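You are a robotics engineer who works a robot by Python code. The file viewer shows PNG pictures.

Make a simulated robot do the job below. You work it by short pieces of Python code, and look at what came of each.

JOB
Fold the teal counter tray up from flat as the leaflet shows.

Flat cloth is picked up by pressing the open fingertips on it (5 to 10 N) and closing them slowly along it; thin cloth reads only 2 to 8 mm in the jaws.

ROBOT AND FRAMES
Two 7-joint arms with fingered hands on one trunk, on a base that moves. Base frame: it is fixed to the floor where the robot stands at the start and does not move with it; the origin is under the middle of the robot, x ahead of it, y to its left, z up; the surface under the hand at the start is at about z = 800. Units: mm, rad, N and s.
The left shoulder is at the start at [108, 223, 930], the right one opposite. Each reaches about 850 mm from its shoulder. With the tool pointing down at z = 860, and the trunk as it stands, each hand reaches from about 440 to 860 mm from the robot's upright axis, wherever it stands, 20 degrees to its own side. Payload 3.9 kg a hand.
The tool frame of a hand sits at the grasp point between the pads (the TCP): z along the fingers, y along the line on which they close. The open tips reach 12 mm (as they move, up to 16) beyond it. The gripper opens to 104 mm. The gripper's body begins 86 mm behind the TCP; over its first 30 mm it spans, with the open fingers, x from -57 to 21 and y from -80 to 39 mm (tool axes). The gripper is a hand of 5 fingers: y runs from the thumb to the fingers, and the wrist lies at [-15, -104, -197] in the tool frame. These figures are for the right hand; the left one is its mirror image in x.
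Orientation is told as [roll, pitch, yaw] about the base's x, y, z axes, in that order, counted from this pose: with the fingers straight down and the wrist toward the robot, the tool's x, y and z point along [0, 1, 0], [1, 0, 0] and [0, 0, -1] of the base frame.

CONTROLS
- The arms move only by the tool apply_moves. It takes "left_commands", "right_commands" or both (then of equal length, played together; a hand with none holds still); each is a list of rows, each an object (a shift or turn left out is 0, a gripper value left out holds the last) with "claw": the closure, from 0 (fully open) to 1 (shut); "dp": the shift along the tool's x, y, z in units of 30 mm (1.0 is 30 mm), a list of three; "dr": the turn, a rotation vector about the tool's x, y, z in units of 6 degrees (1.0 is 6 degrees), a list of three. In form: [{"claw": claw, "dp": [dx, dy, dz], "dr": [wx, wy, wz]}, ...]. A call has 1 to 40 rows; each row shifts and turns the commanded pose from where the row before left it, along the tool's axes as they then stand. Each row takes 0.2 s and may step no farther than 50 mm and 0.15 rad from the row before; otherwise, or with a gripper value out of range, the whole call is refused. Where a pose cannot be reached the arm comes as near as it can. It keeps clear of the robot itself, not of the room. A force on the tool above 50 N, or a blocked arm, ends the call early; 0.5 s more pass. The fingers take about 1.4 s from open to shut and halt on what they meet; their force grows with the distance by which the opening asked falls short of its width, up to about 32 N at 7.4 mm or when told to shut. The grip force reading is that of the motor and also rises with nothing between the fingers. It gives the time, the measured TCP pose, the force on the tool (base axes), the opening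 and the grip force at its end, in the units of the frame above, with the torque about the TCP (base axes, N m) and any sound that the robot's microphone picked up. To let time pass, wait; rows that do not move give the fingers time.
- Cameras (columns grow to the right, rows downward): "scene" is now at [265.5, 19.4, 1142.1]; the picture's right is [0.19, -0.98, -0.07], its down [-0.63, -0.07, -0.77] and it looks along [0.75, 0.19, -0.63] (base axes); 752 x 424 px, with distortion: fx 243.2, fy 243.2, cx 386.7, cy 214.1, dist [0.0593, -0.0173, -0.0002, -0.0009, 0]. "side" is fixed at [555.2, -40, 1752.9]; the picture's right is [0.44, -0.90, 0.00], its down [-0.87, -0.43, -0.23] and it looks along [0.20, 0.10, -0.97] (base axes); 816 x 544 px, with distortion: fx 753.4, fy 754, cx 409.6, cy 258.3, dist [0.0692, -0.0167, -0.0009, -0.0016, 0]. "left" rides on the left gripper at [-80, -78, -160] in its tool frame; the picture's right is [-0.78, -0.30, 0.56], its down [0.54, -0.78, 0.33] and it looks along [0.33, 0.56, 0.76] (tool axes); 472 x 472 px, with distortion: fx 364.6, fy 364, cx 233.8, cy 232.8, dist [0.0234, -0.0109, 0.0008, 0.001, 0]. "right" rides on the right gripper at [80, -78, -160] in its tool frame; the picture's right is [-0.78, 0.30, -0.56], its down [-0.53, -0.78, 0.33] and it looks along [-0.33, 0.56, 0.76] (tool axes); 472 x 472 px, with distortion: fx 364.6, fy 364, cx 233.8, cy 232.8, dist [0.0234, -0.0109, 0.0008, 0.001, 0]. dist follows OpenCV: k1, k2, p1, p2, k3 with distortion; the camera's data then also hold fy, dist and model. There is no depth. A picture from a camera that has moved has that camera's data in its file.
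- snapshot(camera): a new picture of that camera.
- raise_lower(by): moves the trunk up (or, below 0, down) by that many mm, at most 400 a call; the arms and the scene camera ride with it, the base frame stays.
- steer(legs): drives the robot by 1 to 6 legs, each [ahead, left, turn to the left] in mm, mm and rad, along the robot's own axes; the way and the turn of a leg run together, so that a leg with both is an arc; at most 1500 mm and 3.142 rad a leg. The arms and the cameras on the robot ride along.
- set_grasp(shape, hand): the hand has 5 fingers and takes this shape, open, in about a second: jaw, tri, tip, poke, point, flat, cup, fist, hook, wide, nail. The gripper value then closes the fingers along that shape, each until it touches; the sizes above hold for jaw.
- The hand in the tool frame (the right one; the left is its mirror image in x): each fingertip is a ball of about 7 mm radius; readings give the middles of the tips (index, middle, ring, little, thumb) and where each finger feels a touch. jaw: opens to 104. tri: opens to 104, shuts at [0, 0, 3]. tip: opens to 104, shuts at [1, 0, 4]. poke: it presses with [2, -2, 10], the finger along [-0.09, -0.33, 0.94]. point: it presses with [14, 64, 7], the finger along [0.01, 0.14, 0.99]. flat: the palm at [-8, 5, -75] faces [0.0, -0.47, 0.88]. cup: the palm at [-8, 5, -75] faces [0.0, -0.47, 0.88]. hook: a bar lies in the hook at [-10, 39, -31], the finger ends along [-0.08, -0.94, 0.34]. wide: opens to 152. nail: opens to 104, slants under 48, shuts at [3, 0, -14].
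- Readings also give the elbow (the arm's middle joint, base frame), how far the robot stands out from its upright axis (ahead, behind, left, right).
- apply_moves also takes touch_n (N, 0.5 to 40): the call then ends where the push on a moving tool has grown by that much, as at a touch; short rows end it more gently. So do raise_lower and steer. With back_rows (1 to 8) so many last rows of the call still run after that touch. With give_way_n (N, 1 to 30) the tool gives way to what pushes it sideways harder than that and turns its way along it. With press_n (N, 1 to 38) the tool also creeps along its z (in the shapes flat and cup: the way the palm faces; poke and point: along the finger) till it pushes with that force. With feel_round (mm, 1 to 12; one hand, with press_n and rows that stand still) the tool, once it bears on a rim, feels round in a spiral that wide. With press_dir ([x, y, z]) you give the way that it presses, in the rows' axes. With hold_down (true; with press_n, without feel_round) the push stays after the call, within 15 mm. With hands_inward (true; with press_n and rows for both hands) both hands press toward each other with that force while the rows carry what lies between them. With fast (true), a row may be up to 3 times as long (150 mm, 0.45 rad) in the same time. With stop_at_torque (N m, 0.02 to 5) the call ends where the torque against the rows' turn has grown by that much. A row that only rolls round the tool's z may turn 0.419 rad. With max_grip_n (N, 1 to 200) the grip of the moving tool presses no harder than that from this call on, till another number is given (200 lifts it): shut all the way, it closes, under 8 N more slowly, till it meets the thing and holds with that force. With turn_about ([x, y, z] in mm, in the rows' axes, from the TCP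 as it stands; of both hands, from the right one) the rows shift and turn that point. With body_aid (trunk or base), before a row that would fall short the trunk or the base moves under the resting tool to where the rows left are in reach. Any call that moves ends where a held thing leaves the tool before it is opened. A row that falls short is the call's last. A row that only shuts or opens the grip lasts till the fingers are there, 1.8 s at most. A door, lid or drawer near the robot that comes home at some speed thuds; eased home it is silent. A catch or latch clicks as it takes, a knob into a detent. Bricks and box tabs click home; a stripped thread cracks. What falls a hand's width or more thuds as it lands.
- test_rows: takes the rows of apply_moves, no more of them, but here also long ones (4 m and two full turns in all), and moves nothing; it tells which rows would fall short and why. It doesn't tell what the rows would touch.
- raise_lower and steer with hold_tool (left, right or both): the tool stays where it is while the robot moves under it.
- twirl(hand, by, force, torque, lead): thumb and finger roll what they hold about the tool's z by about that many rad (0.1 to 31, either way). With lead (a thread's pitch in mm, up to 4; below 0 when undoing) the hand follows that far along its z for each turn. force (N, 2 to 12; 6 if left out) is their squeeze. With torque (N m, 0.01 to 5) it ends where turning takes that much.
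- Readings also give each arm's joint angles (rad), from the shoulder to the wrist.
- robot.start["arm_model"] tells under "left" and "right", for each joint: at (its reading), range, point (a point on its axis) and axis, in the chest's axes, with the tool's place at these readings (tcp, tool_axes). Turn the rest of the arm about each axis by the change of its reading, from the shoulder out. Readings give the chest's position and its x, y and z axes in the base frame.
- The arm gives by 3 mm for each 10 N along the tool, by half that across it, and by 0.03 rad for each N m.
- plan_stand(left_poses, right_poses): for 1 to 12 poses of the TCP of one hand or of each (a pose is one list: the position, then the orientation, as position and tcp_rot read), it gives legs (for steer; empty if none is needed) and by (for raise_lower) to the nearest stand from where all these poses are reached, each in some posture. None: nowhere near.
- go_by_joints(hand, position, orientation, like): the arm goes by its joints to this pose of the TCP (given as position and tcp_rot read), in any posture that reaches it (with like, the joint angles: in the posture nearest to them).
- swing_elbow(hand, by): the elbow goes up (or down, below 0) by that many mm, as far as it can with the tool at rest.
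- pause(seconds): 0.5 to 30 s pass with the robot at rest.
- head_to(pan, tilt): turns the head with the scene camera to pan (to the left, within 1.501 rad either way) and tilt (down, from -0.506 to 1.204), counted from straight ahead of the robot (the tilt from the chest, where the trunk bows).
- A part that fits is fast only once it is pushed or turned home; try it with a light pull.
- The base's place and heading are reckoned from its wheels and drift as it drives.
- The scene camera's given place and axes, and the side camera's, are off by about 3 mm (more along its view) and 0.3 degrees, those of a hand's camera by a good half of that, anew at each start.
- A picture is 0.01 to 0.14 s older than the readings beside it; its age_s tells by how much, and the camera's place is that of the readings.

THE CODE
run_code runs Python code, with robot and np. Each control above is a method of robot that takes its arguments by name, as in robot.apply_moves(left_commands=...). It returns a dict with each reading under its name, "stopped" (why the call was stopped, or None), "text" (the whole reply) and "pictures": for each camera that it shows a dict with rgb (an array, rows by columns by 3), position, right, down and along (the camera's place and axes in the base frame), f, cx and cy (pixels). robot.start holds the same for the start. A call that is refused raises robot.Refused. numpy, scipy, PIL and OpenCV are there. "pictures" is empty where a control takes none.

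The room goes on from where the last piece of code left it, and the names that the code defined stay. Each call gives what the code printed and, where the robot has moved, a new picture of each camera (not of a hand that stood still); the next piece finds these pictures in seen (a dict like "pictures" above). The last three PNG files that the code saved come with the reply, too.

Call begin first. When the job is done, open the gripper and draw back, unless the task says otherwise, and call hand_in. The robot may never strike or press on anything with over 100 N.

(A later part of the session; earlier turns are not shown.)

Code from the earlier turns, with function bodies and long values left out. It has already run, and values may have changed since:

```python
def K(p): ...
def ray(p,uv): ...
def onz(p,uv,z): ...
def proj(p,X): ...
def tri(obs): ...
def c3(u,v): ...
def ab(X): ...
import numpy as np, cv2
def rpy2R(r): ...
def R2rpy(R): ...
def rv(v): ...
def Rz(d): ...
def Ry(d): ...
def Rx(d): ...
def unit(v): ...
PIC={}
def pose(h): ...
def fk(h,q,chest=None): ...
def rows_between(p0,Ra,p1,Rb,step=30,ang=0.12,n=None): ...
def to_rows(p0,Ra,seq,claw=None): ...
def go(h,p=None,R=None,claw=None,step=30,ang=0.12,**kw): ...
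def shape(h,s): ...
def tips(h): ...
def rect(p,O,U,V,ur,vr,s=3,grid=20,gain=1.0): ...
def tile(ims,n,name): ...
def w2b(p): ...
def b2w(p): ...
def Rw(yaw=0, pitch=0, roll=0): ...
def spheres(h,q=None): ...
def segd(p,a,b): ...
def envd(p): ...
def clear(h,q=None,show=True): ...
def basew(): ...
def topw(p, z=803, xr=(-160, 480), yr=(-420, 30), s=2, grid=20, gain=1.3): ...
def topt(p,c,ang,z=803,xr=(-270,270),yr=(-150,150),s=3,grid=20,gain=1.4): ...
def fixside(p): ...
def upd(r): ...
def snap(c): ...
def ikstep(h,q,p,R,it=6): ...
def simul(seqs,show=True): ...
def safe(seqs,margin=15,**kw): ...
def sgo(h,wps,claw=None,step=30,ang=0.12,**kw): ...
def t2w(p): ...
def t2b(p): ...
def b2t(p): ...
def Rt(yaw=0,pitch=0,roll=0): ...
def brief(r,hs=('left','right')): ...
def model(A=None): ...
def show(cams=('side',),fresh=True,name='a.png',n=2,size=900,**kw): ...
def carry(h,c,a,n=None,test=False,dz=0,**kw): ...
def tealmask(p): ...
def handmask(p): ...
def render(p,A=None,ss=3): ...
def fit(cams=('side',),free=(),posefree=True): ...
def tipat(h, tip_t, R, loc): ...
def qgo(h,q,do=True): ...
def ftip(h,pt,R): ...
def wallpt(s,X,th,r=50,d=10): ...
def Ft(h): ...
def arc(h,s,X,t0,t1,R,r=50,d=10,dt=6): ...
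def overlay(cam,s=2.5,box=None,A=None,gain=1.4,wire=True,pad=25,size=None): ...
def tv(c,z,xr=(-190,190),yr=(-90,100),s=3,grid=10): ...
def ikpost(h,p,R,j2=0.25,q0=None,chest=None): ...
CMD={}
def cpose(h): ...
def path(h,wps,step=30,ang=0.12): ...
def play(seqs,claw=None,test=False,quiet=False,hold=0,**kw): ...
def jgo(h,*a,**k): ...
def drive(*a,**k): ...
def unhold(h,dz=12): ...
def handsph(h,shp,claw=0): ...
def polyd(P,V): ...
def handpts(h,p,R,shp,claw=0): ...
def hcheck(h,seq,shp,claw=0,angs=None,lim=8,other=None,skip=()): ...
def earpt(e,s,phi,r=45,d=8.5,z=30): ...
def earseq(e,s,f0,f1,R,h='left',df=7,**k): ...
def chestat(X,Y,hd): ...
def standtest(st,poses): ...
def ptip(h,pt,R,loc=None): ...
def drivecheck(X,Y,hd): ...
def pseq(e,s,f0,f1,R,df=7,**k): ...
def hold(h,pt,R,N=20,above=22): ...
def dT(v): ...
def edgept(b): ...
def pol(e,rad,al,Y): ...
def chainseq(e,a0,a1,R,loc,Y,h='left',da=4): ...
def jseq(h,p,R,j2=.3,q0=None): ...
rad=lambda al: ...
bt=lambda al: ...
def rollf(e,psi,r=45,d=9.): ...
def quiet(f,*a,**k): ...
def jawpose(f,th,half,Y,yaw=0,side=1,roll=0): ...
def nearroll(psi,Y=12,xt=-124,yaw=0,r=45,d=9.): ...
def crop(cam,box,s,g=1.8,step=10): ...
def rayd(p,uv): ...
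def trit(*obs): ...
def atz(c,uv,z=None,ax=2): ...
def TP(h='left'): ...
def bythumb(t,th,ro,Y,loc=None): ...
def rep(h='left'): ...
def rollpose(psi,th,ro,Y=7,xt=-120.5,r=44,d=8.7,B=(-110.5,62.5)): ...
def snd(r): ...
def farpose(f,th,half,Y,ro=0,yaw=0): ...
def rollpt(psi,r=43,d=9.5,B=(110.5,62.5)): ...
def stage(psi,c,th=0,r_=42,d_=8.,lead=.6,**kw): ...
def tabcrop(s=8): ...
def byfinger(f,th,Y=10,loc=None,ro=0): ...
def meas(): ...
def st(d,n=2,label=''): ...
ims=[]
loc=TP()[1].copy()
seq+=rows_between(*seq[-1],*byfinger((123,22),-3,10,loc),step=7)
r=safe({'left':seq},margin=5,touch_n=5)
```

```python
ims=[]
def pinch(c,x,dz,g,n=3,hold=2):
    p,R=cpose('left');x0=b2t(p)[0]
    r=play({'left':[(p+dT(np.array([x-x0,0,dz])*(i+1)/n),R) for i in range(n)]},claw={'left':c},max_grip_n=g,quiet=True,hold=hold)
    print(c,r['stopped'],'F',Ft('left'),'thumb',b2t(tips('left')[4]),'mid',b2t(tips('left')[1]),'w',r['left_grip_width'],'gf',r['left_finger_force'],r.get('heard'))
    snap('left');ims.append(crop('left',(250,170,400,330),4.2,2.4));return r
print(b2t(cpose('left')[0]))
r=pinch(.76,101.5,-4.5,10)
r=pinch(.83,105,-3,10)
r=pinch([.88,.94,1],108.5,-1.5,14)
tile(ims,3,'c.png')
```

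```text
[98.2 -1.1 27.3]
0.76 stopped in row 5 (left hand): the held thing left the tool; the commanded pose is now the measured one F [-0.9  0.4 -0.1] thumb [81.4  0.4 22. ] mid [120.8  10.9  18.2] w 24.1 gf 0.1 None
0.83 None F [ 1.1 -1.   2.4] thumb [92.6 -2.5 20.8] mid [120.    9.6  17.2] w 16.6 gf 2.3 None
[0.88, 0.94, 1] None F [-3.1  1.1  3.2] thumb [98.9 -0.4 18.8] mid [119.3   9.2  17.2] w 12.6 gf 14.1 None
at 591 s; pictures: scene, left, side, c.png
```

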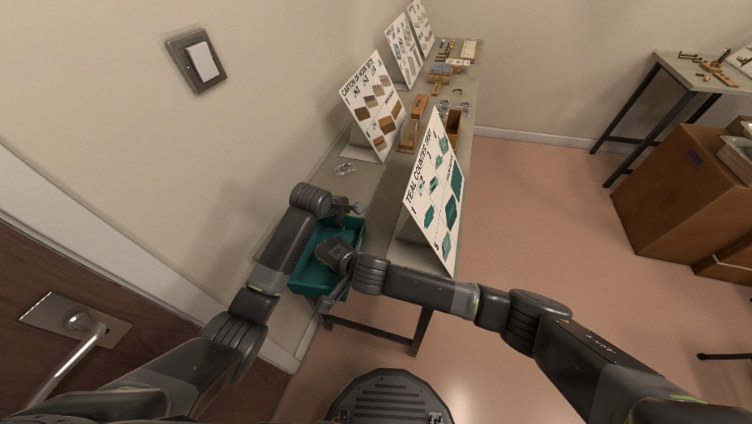

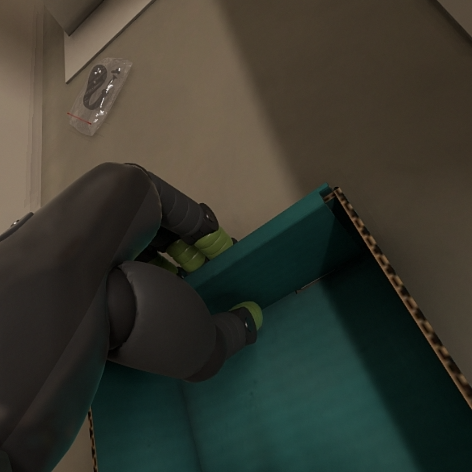

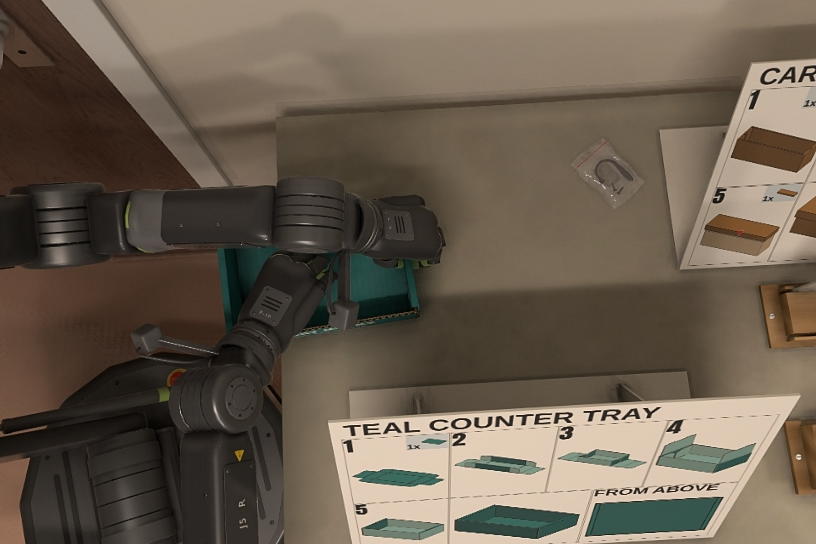

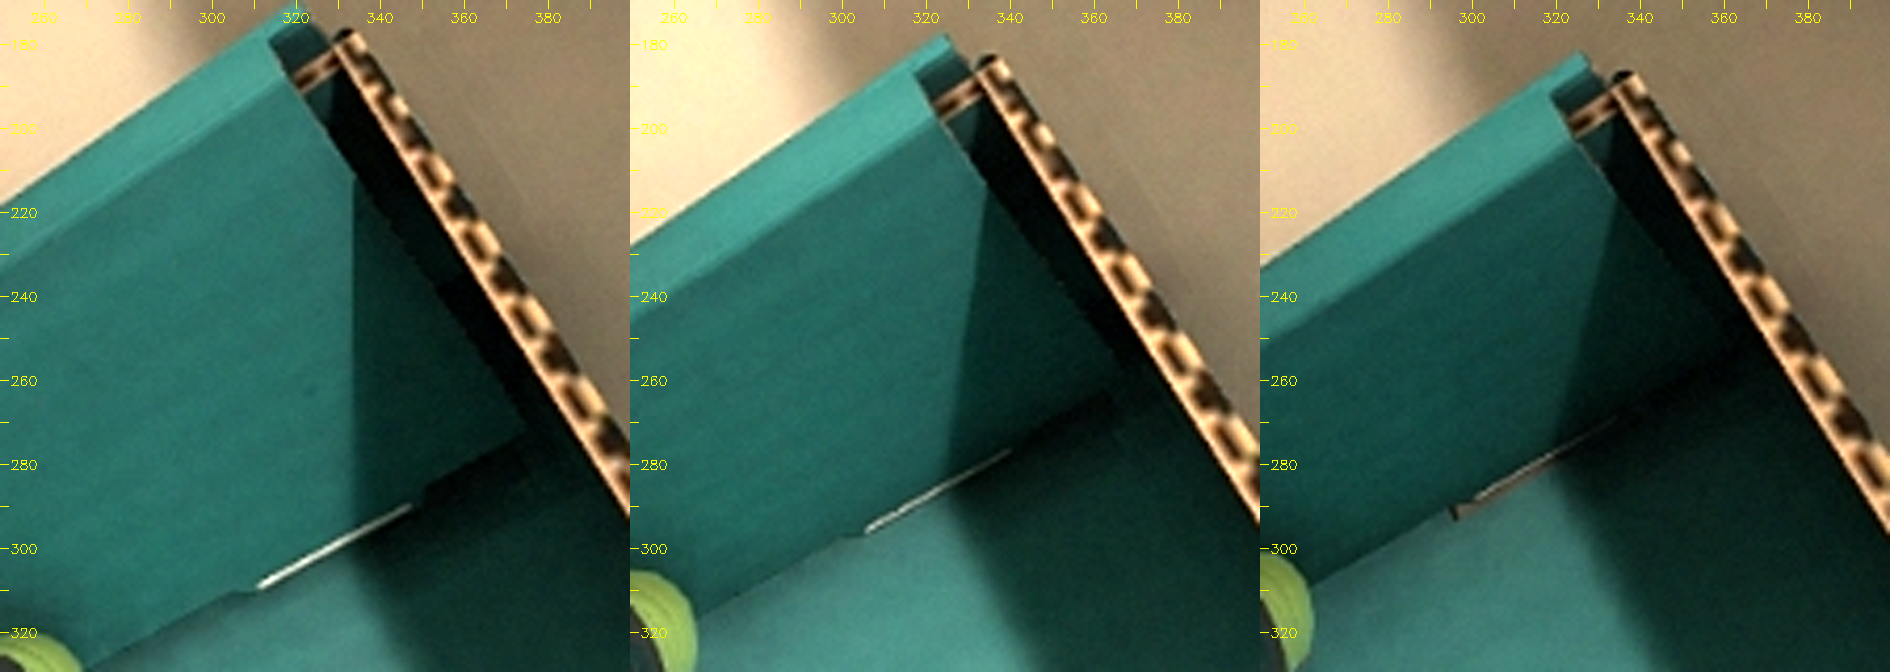

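```python
ims=[tabcrop()];print(b2t(PIC['left']['position']))
p,R=cpose('left')
for c in (.88,.84,.80):
    r=play({'left':[(p,R)]*2},claw={'left':c},quiet=True,hold=2)
    print(c,r['stopped'],'F',Ft('left'),'thumb',b2t(tips('left')[4]),'mid',b2t(tips('left')[1]),'w',r['left_grip_width'],'gf',r['left_finger_force'],r.get('left_touch'),r.get('heard'))
    snap('left');ims.append(tabcrop());p,R=cpose('left')
tile(ims,2,'c.png')
```

```text
[ 39.1 -79.1 183.1]
0.88 None F [-2.7 -0.7  2. ] thumb [97.8 -0.6 18.2] mid [120.   11.3  15.5] w 12.7 gf 0.0 [[-4.6, 5.1, 3.4], [12.2, 5.3, 3.6], [28.4, 5.8, 1.6], None, [-1.2, -4.7, 1.1]] None
0.84 None F [-2.5 -0.3  0.7] thumb [97.8 -0.5 17.5] mid [121.5  10.9  15.5] w 16.1 gf 0.0 [[-6.1, 5.1, 2.9], None, None, None, [0.0, -3.8, 1.3]] None
0.8 None F [-2.4 -1.   0.6] thumb [97.8 -0.9 16.3] mid [124.2  11.7  15.1] w 20.2 gf 0.0 [None, None, None, None, [-0.1, -5.7, 0.6]] None
at 596 s; pictures: scene, left, side, c.png
```

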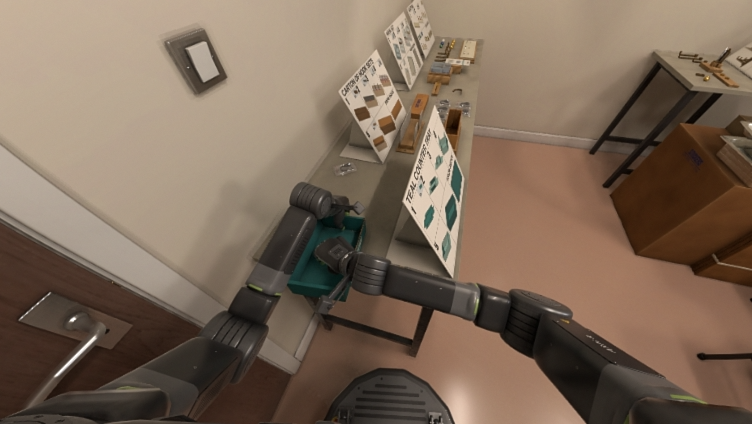

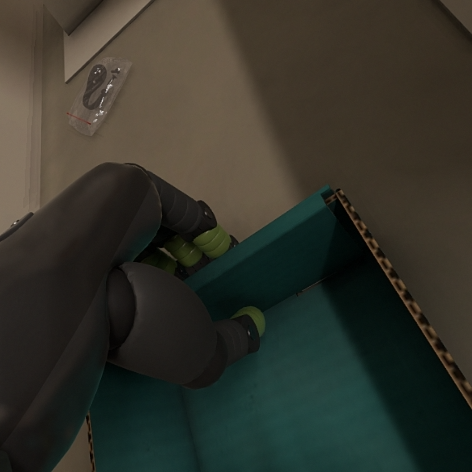

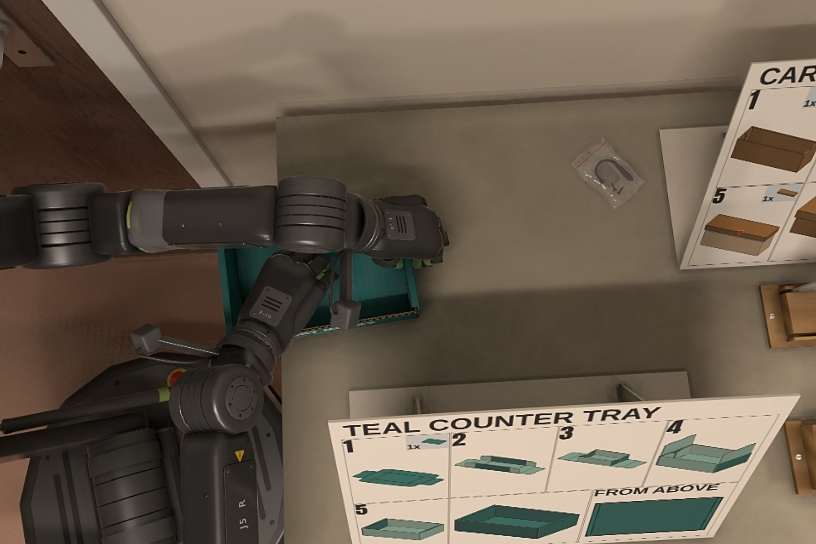

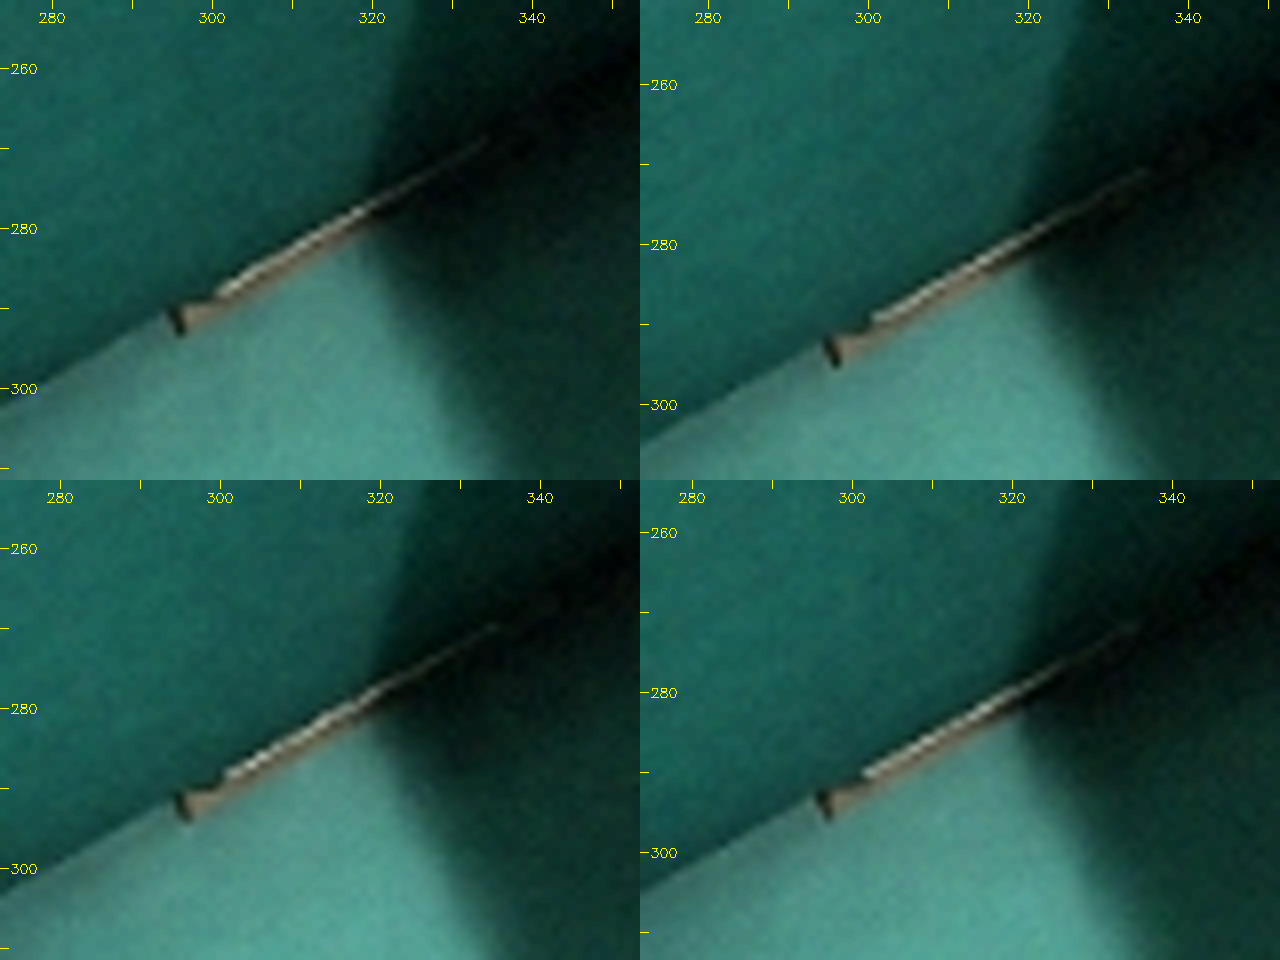

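```python
ims=[]
for k in range(6):
    p,R=cpose('left')
    r=play({'left':[(p+dT([-.6,0,-.1]),R),(p+dT([-1.2,0,-.2]),R)]},quiet=True)
    print(k,r['stopped'],'F',Ft('left'),'thumb',b2t(tips('left')[4]),'mid',b2t(tips('left')[1]),'w',r['left_grip_width'],[i for i,x in enumerate(r.get('left_touch') or []) if x is not None],r.get('heard'))
    snap('left');ims.append(tabcrop())
tile(ims,3,'c.png')
```

```text
0 None F [-0.5  0.3 -0.4] thumb [97.1 -0.6 17.4] mid [123.5  11.9  16.2] w 19.7 [4] None
1 None F [-0.7  0.  -0.9] thumb [94.9  0.3 18.8] mid [122.8  12.1  16.4] w 21.1 [] None
2 None F [ 1.   0.8 -0.6] thumb [93.8 -0.4 16.2] mid [121.4  11.4  14.5] w 18.9 [0] None
3 None F [ 2.1 -1.1 -1.4] thumb [93.4 -0.6 16.2] mid [121.1  11.3  14.5] w 19.3 [0] None
4 None F [ 2.1  0.1 -0.5] thumb [93.3 -0.5 16.5] mid [121.2  11.1  13.9] w 18.6 [0] None
5 None F [ 6.2 -0.1  0. ] thumb [92.6  0.1 16.5] mid [121.3  12.7  13.6] w 19.1 [0, 1, 2] None
at 601 s; pictures: scene, left, side, c.png
```

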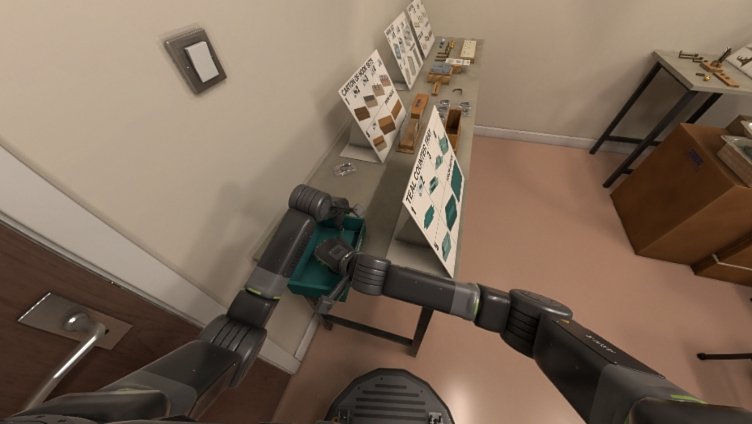

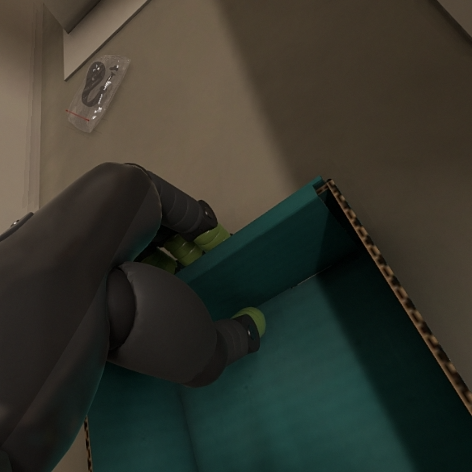

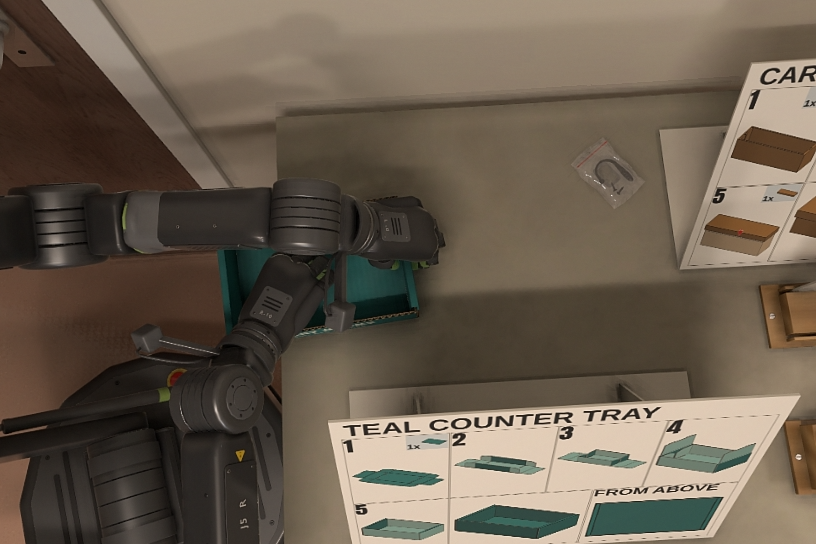

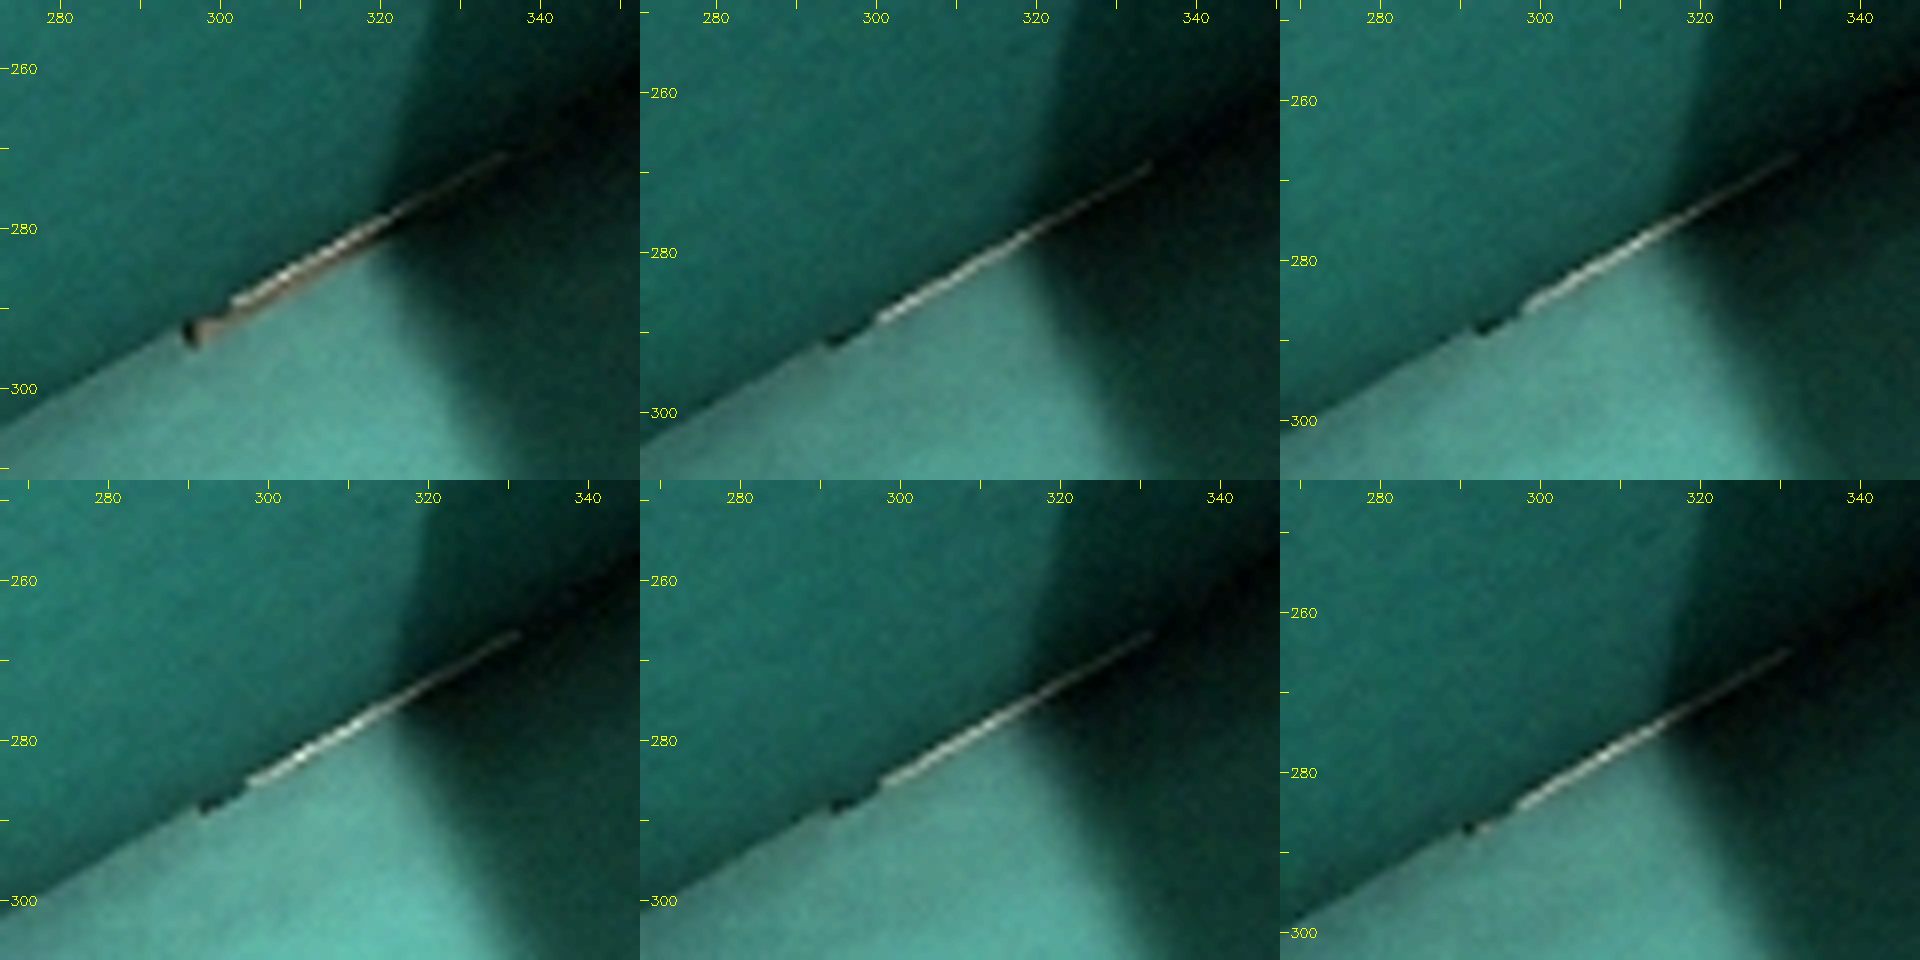

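```python
p,R=cpose('left')
r=play({'left':[(p+dT([1.2*k,0,0]),R) for k in (1,2,3)]},claw={'left':[.76,.70,.65]},hold=3,quiet=True,max_grip_n=26);rep();snd(r)
CMD.pop('left',None)
p,R=pose('left');seq=rows_between(p,R,p+dT([0,0,62]),R,step=8)
r=safe({'left':seq},margin=5,touch_n=4);rep();snd(r)
loc=TP()[1].copy()
if not r['stopped']:
    seq=rows_between(*cpose('left'),*byfinger((106.5,77),-3,10,loc),step=6)
    r=safe({'left':seq},margin=5,touch_n=4);rep();snd(r)
snap('left')
tile([crop('left',(170,160,420,380),4,2.4),tabcrop(11)],2,'c.png')
```

```text
tips [[132.3, -6.5, 12.7], [131.0, 11.0, 12.9], [132.2, 28.4, 16.0], [135.5, 42.7, 28.3], [80.9, -0.5, 16.2]] F [ 0.2 -0.  -0.4] Fr [ 0.5  0.5 13.3] w 36.8 tool y [ 26.   24.7  25.7  28.3 -25.5]
SOUND []
sim n=8 err=0.1 {'l-handle': (71, 'elbow', 7), 'l-leaf': (75, 'cam', 7), 'self': (20, 'wrist/palm', 0)} {'left': [0.6, 0.2, -0.3, 1.7, 0.3, -1.5, 0.2]}
t=605.4 stop=None
 l W=[ 166.7 -220.6  884.5] ypr=[ 5.4 -3.  -0.2] F=[-0.3 -0.9 -0.5] w=36.8 gf=0.0 el=[-190. -170.  944.] idxT=[130.5  -7.6  75.6] clr={}
tips [[130.5, -7.6, 75.6], [129.2, 9.9, 75.8], [130.4, 27.3, 78.9], [133.6, 41.7, 91.2], [79.1, -1.5, 79.1]] F [-0.4 -0.9 -0.5] Fr [-0.  -0.4 13.5] w 36.8 tool y [ 26.   24.7  25.7  28.3 -25.5]
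SOUND []
sim n=5 err=0.0 {'l-handle': (67, 'elbow', 4), 'l-leaf': (71, 'cam', 4), 'self': (42, 'wrist/palm', 4)} {'left': [0.5, 0.3, -0.3, 1.8, 0.3, -1.6, 0.3]}
t=606.9 stop=None
 l W=[ 142.7 -224.1  887.1] ypr=[ 5.3 -2.9 -0.1] F=[0.1 0.4 0.3] w=36.8 gf=0.0 el=[-210. -167.  938.] idxT=[106.2  -8.8  78.2] clr={'handle': (68, 'elbow'), 'leaf': (69, 'cam')}
tips [[106.2, -8.8, 78.2], [104.9, 8.7, 78.4], [106.1, 26.1, 81.6], [109.4, 40.4, 93.9], [54.8, -2.7, 81.7]] F [0.1 0.4 0.3] Fr [ 0.9  0.8 14.7] w 36.8 tool y [ 26.   24.7  25.7  28.3 -25.5]
SOUND []
at 607 s; pictures: scene, left, side, c.png
```

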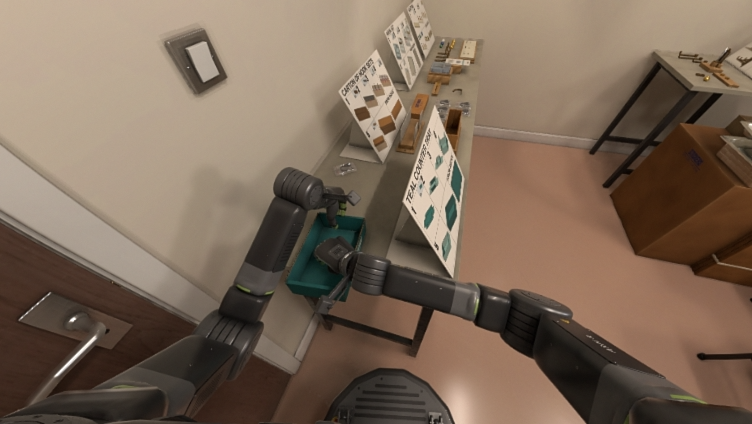

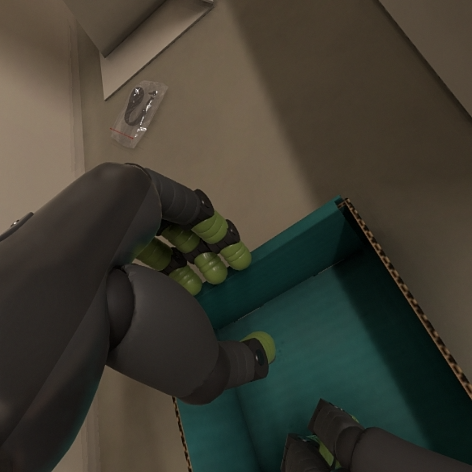

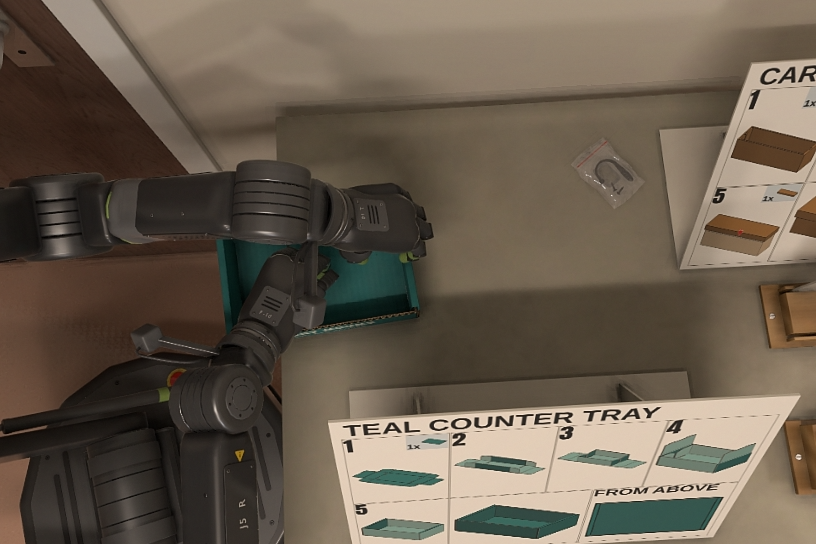

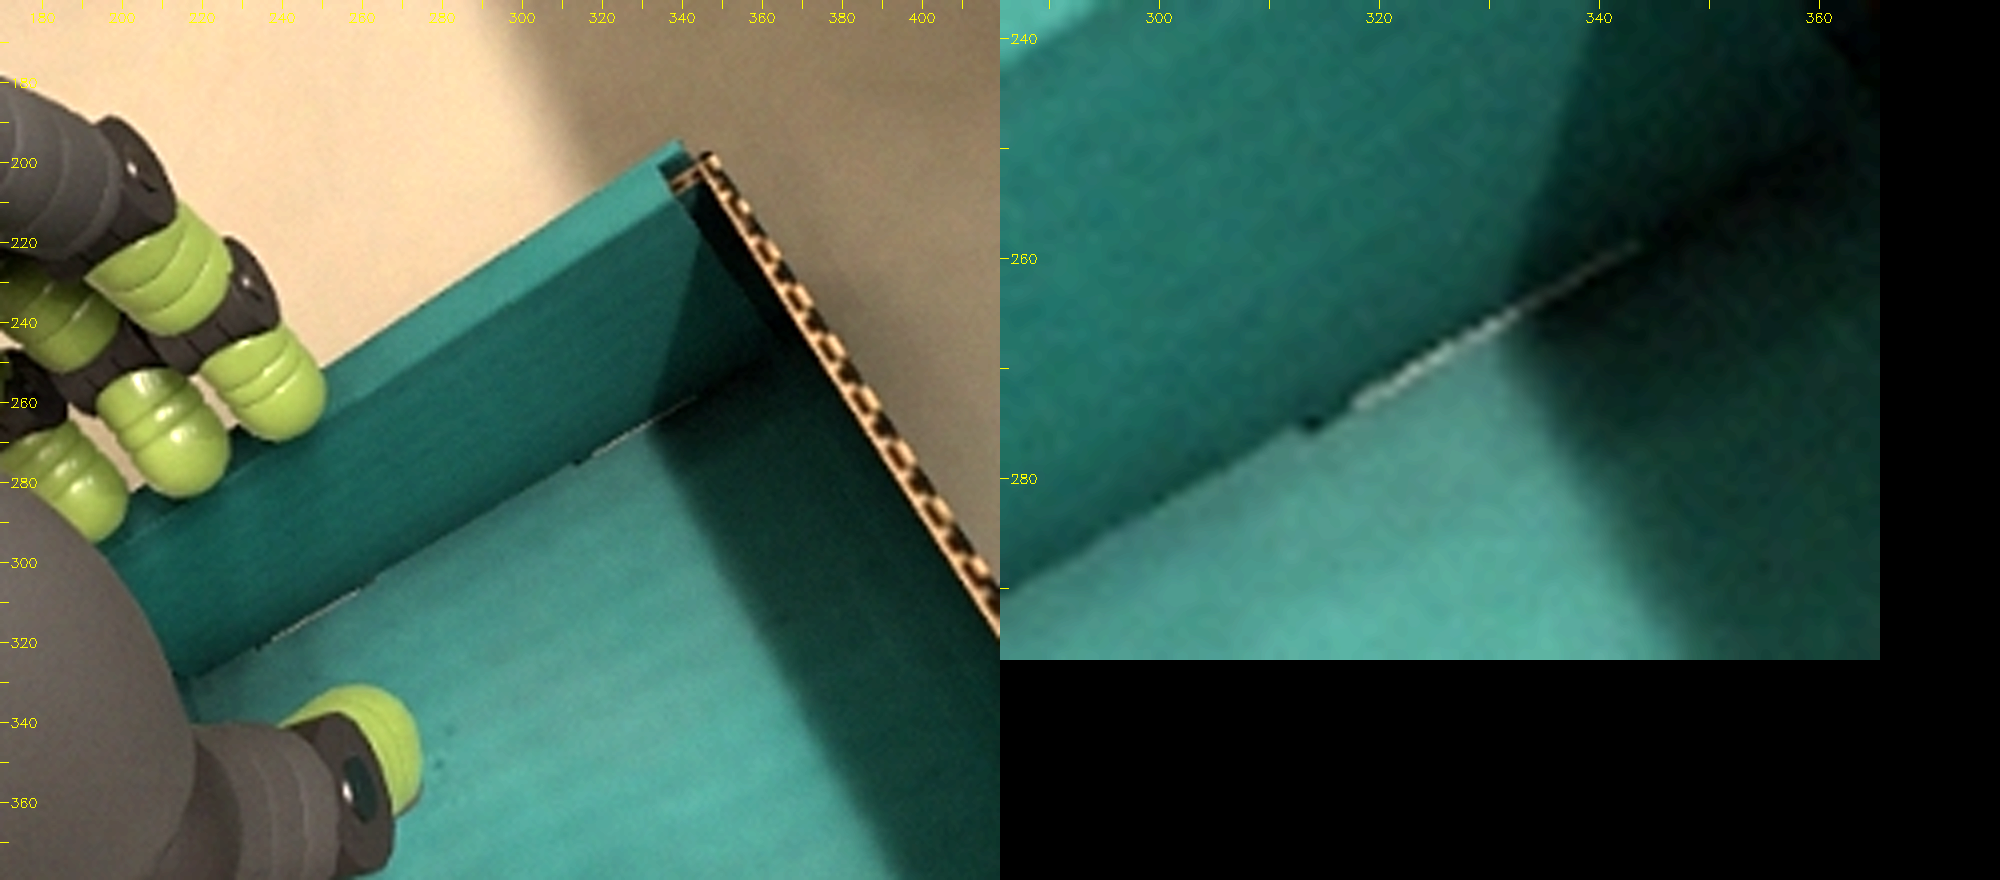

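```python
p,R=cpose('left')
r=play({'left':rows_between(p,R,p+dT([-.7,0,-9]),R,step=1.5)},touch_n=2,quiet=True);rep();snd(r)
ims=[]
for k in range(6):
    r=st([0,0,-1.8],2,k);snap('left');ims.append(crop('left',(225,240,355,335),4.9,2.6))
    if np.linalg.norm(Ft('left'))>18: break
tile(ims,3,'c.png')
```

```text
tips [[104.6, -6.8, 73.1], [104.8, 8.8, 73.5], [106.0, 26.2, 76.6], [109.3, 40.5, 89.0], [54.6, -2.5, 76.8]] F [-0.4  0.3  0. ] Fr [ 0.6  0.9 12.9] w 37.4 tool y [ 24.6  24.7  25.7  28.3 -25.5]
SOUND []
0 None F [ 0.5 -1.7  2.5] idx [104.9  -7.9  72.2] mid [105.    8.8  73.1] [[107.4, -12.1, 65.1], None, None, None, None] None
1 None F [ 0.9 -1.1  4.7] idx [105.   -8.1  72.4] mid [105.1   8.6  73.2] [[105.4, -12.0, 64.5], None, None, None, None] None
2 None F [ 0.8 -0.6  7.2] idx [103.7  -8.3  72.5] mid [104.7   9.3  72.5] [[105.8, -11.2, 64.9], None, None, None, None] click, click
3 None F [0.3 1.5 8.2] idx [106.1  -8.4  72. ] mid [106.2   9.5  71.1] [[107.2, -12.5, 64.0], None, None, None, None] None
4 None F [-0.3  0.8 11. ] idx [106.1  -9.3  70.6] mid [106.8   7.9  71.3] [[106.6, -13.2, 63.0], None, None, None, None] click, click
5 None F [-1.   0.3 14.1] idx [106.3  -9.5  70.5] mid [107.    7.7  71.2] [[107.2, -13.3, 62.9], None, None, None, None] None
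at 614 s; pictures: scene, left, side, c.png
```

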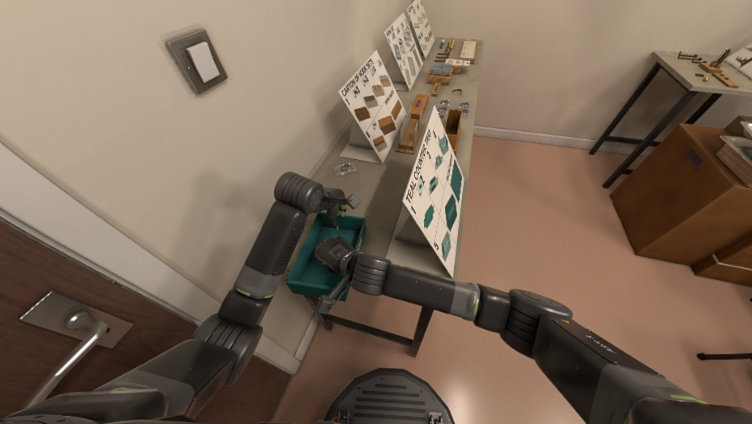

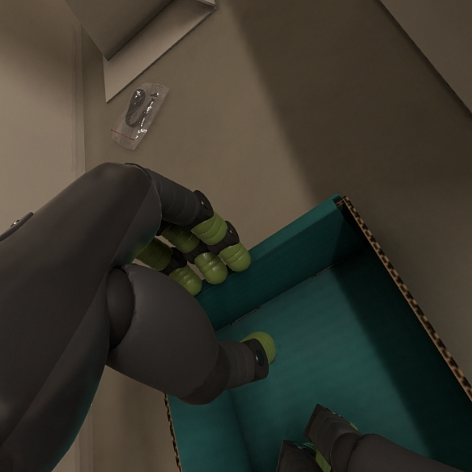

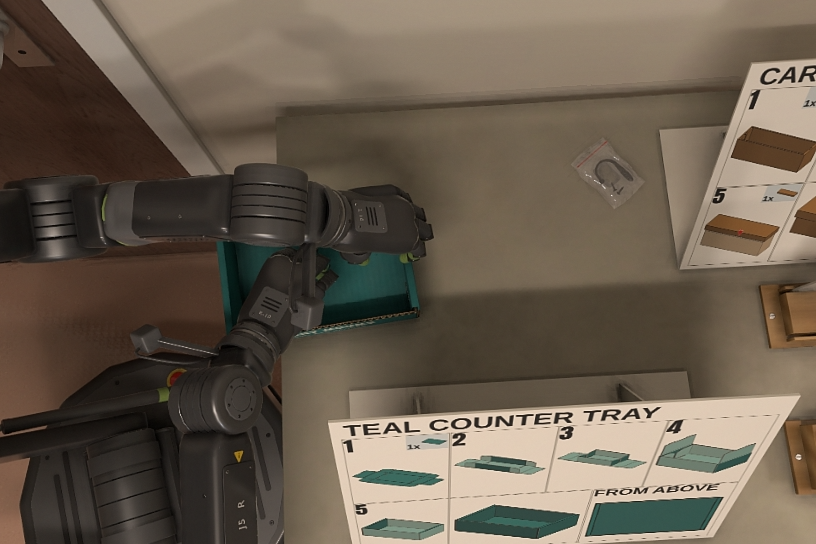

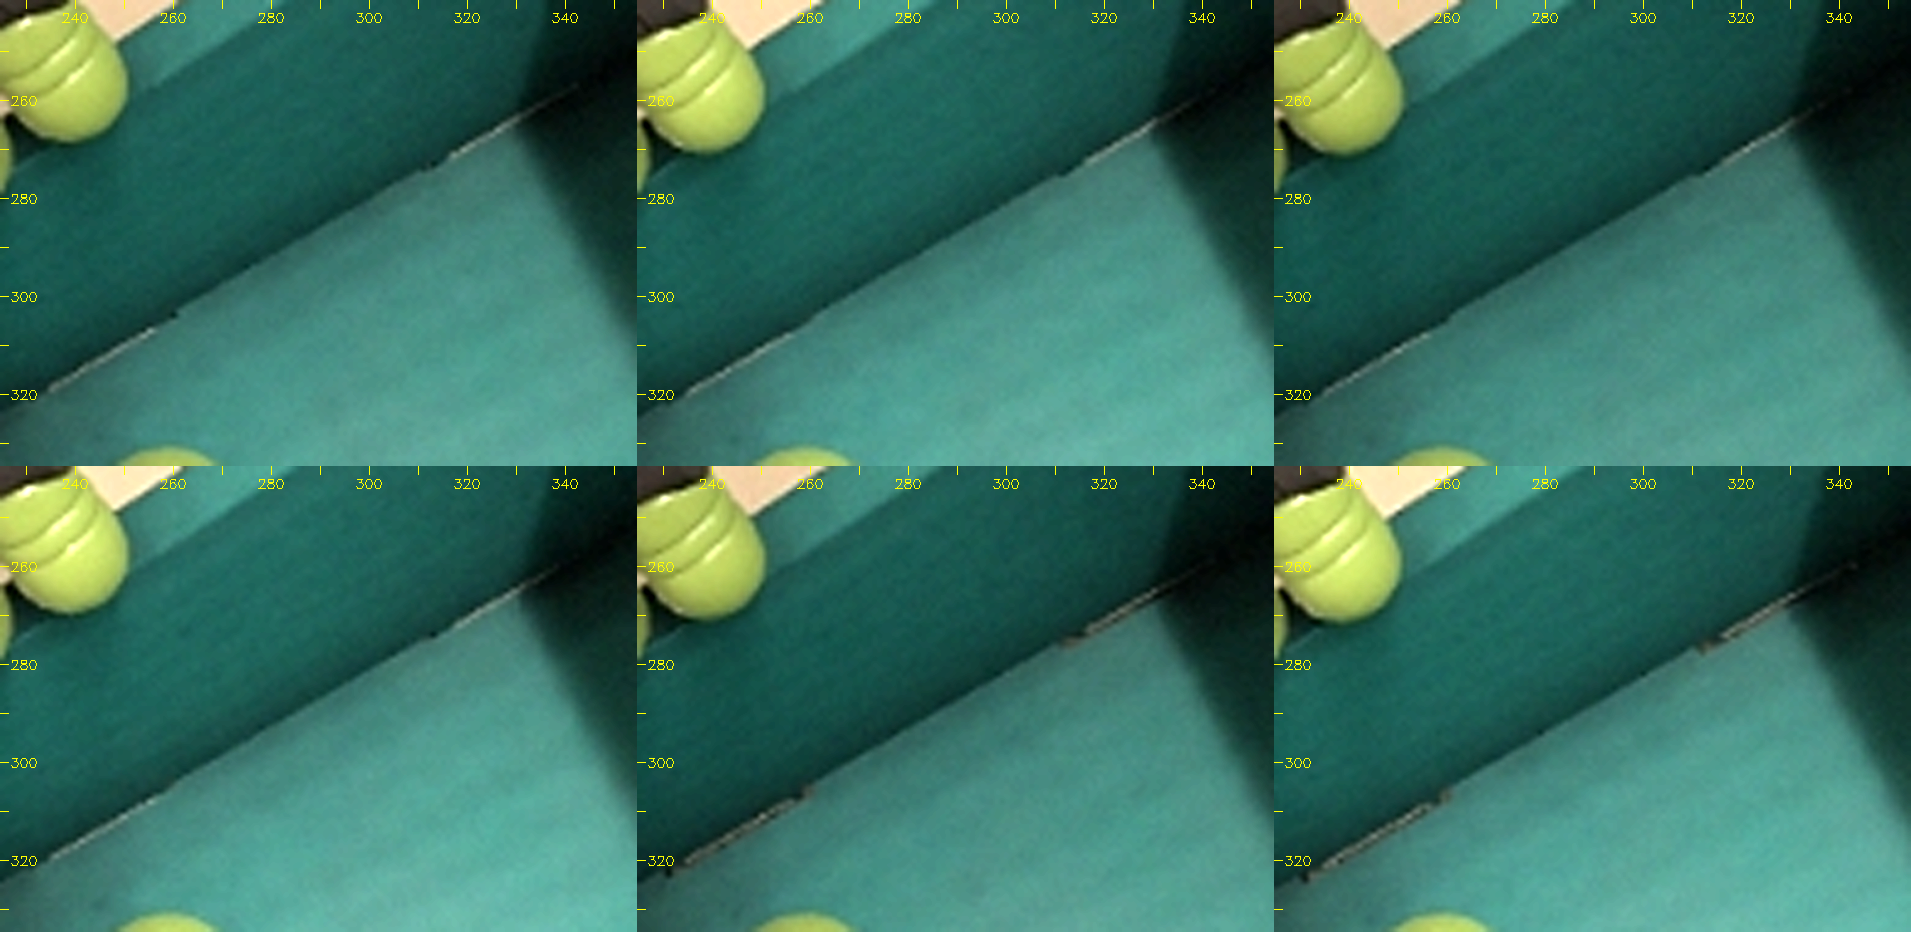

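```python
ims=[]
for d,n in (([0,0,-1.8],2),([0,0,4],4),([0,0,4],4),([0,0,4],4),([0,0,5],4),([0,0,8],3)):
    r=st(d,n,d[2]);snap('left');ims.append(crop('left',(225,240,355,335),4.9,2.6))
tile(ims,3,'c.png')
```

```text
-1.8 None F [-1.1  1.2 17.4] idx [106.2  -9.8  72.3] mid [106.3   7.9  71.9] [[106.8, -13.1, 64.0], None, None, None, None] None
4 None F [-1.9  0.5 13.1] idx [107.2  -8.4  70.7] mid [105.9   8.5  71.6] [[107.1, -13.1, 62.8], None, None, None, None] None
4 None F [-1.5 -0.6  7. ] idx [105.6  -7.5  71. ] mid [105.4   9.2  72.6] [[107.6, -12.2, 62.4], None, None, None, None] None
4 None F [-0.1 -0.8  1.6] idx [106.8  -8.3  71.6] mid [105.1   9.1  72.2] [[106.8, -11.9, 61.5], None, None, None, None] None
5 None F [ 0.7 -0.1  0. ] idx [103.4  -8.1  75.2] mid [103.4   9.3  76. ] [] None
8 None F [ 0.7 -0.1  0.2] idx [105.1  -8.4  83.4] mid [105.1   9.   84.2] [] None
at 620 s; pictures: scene, left, side, c.png
```

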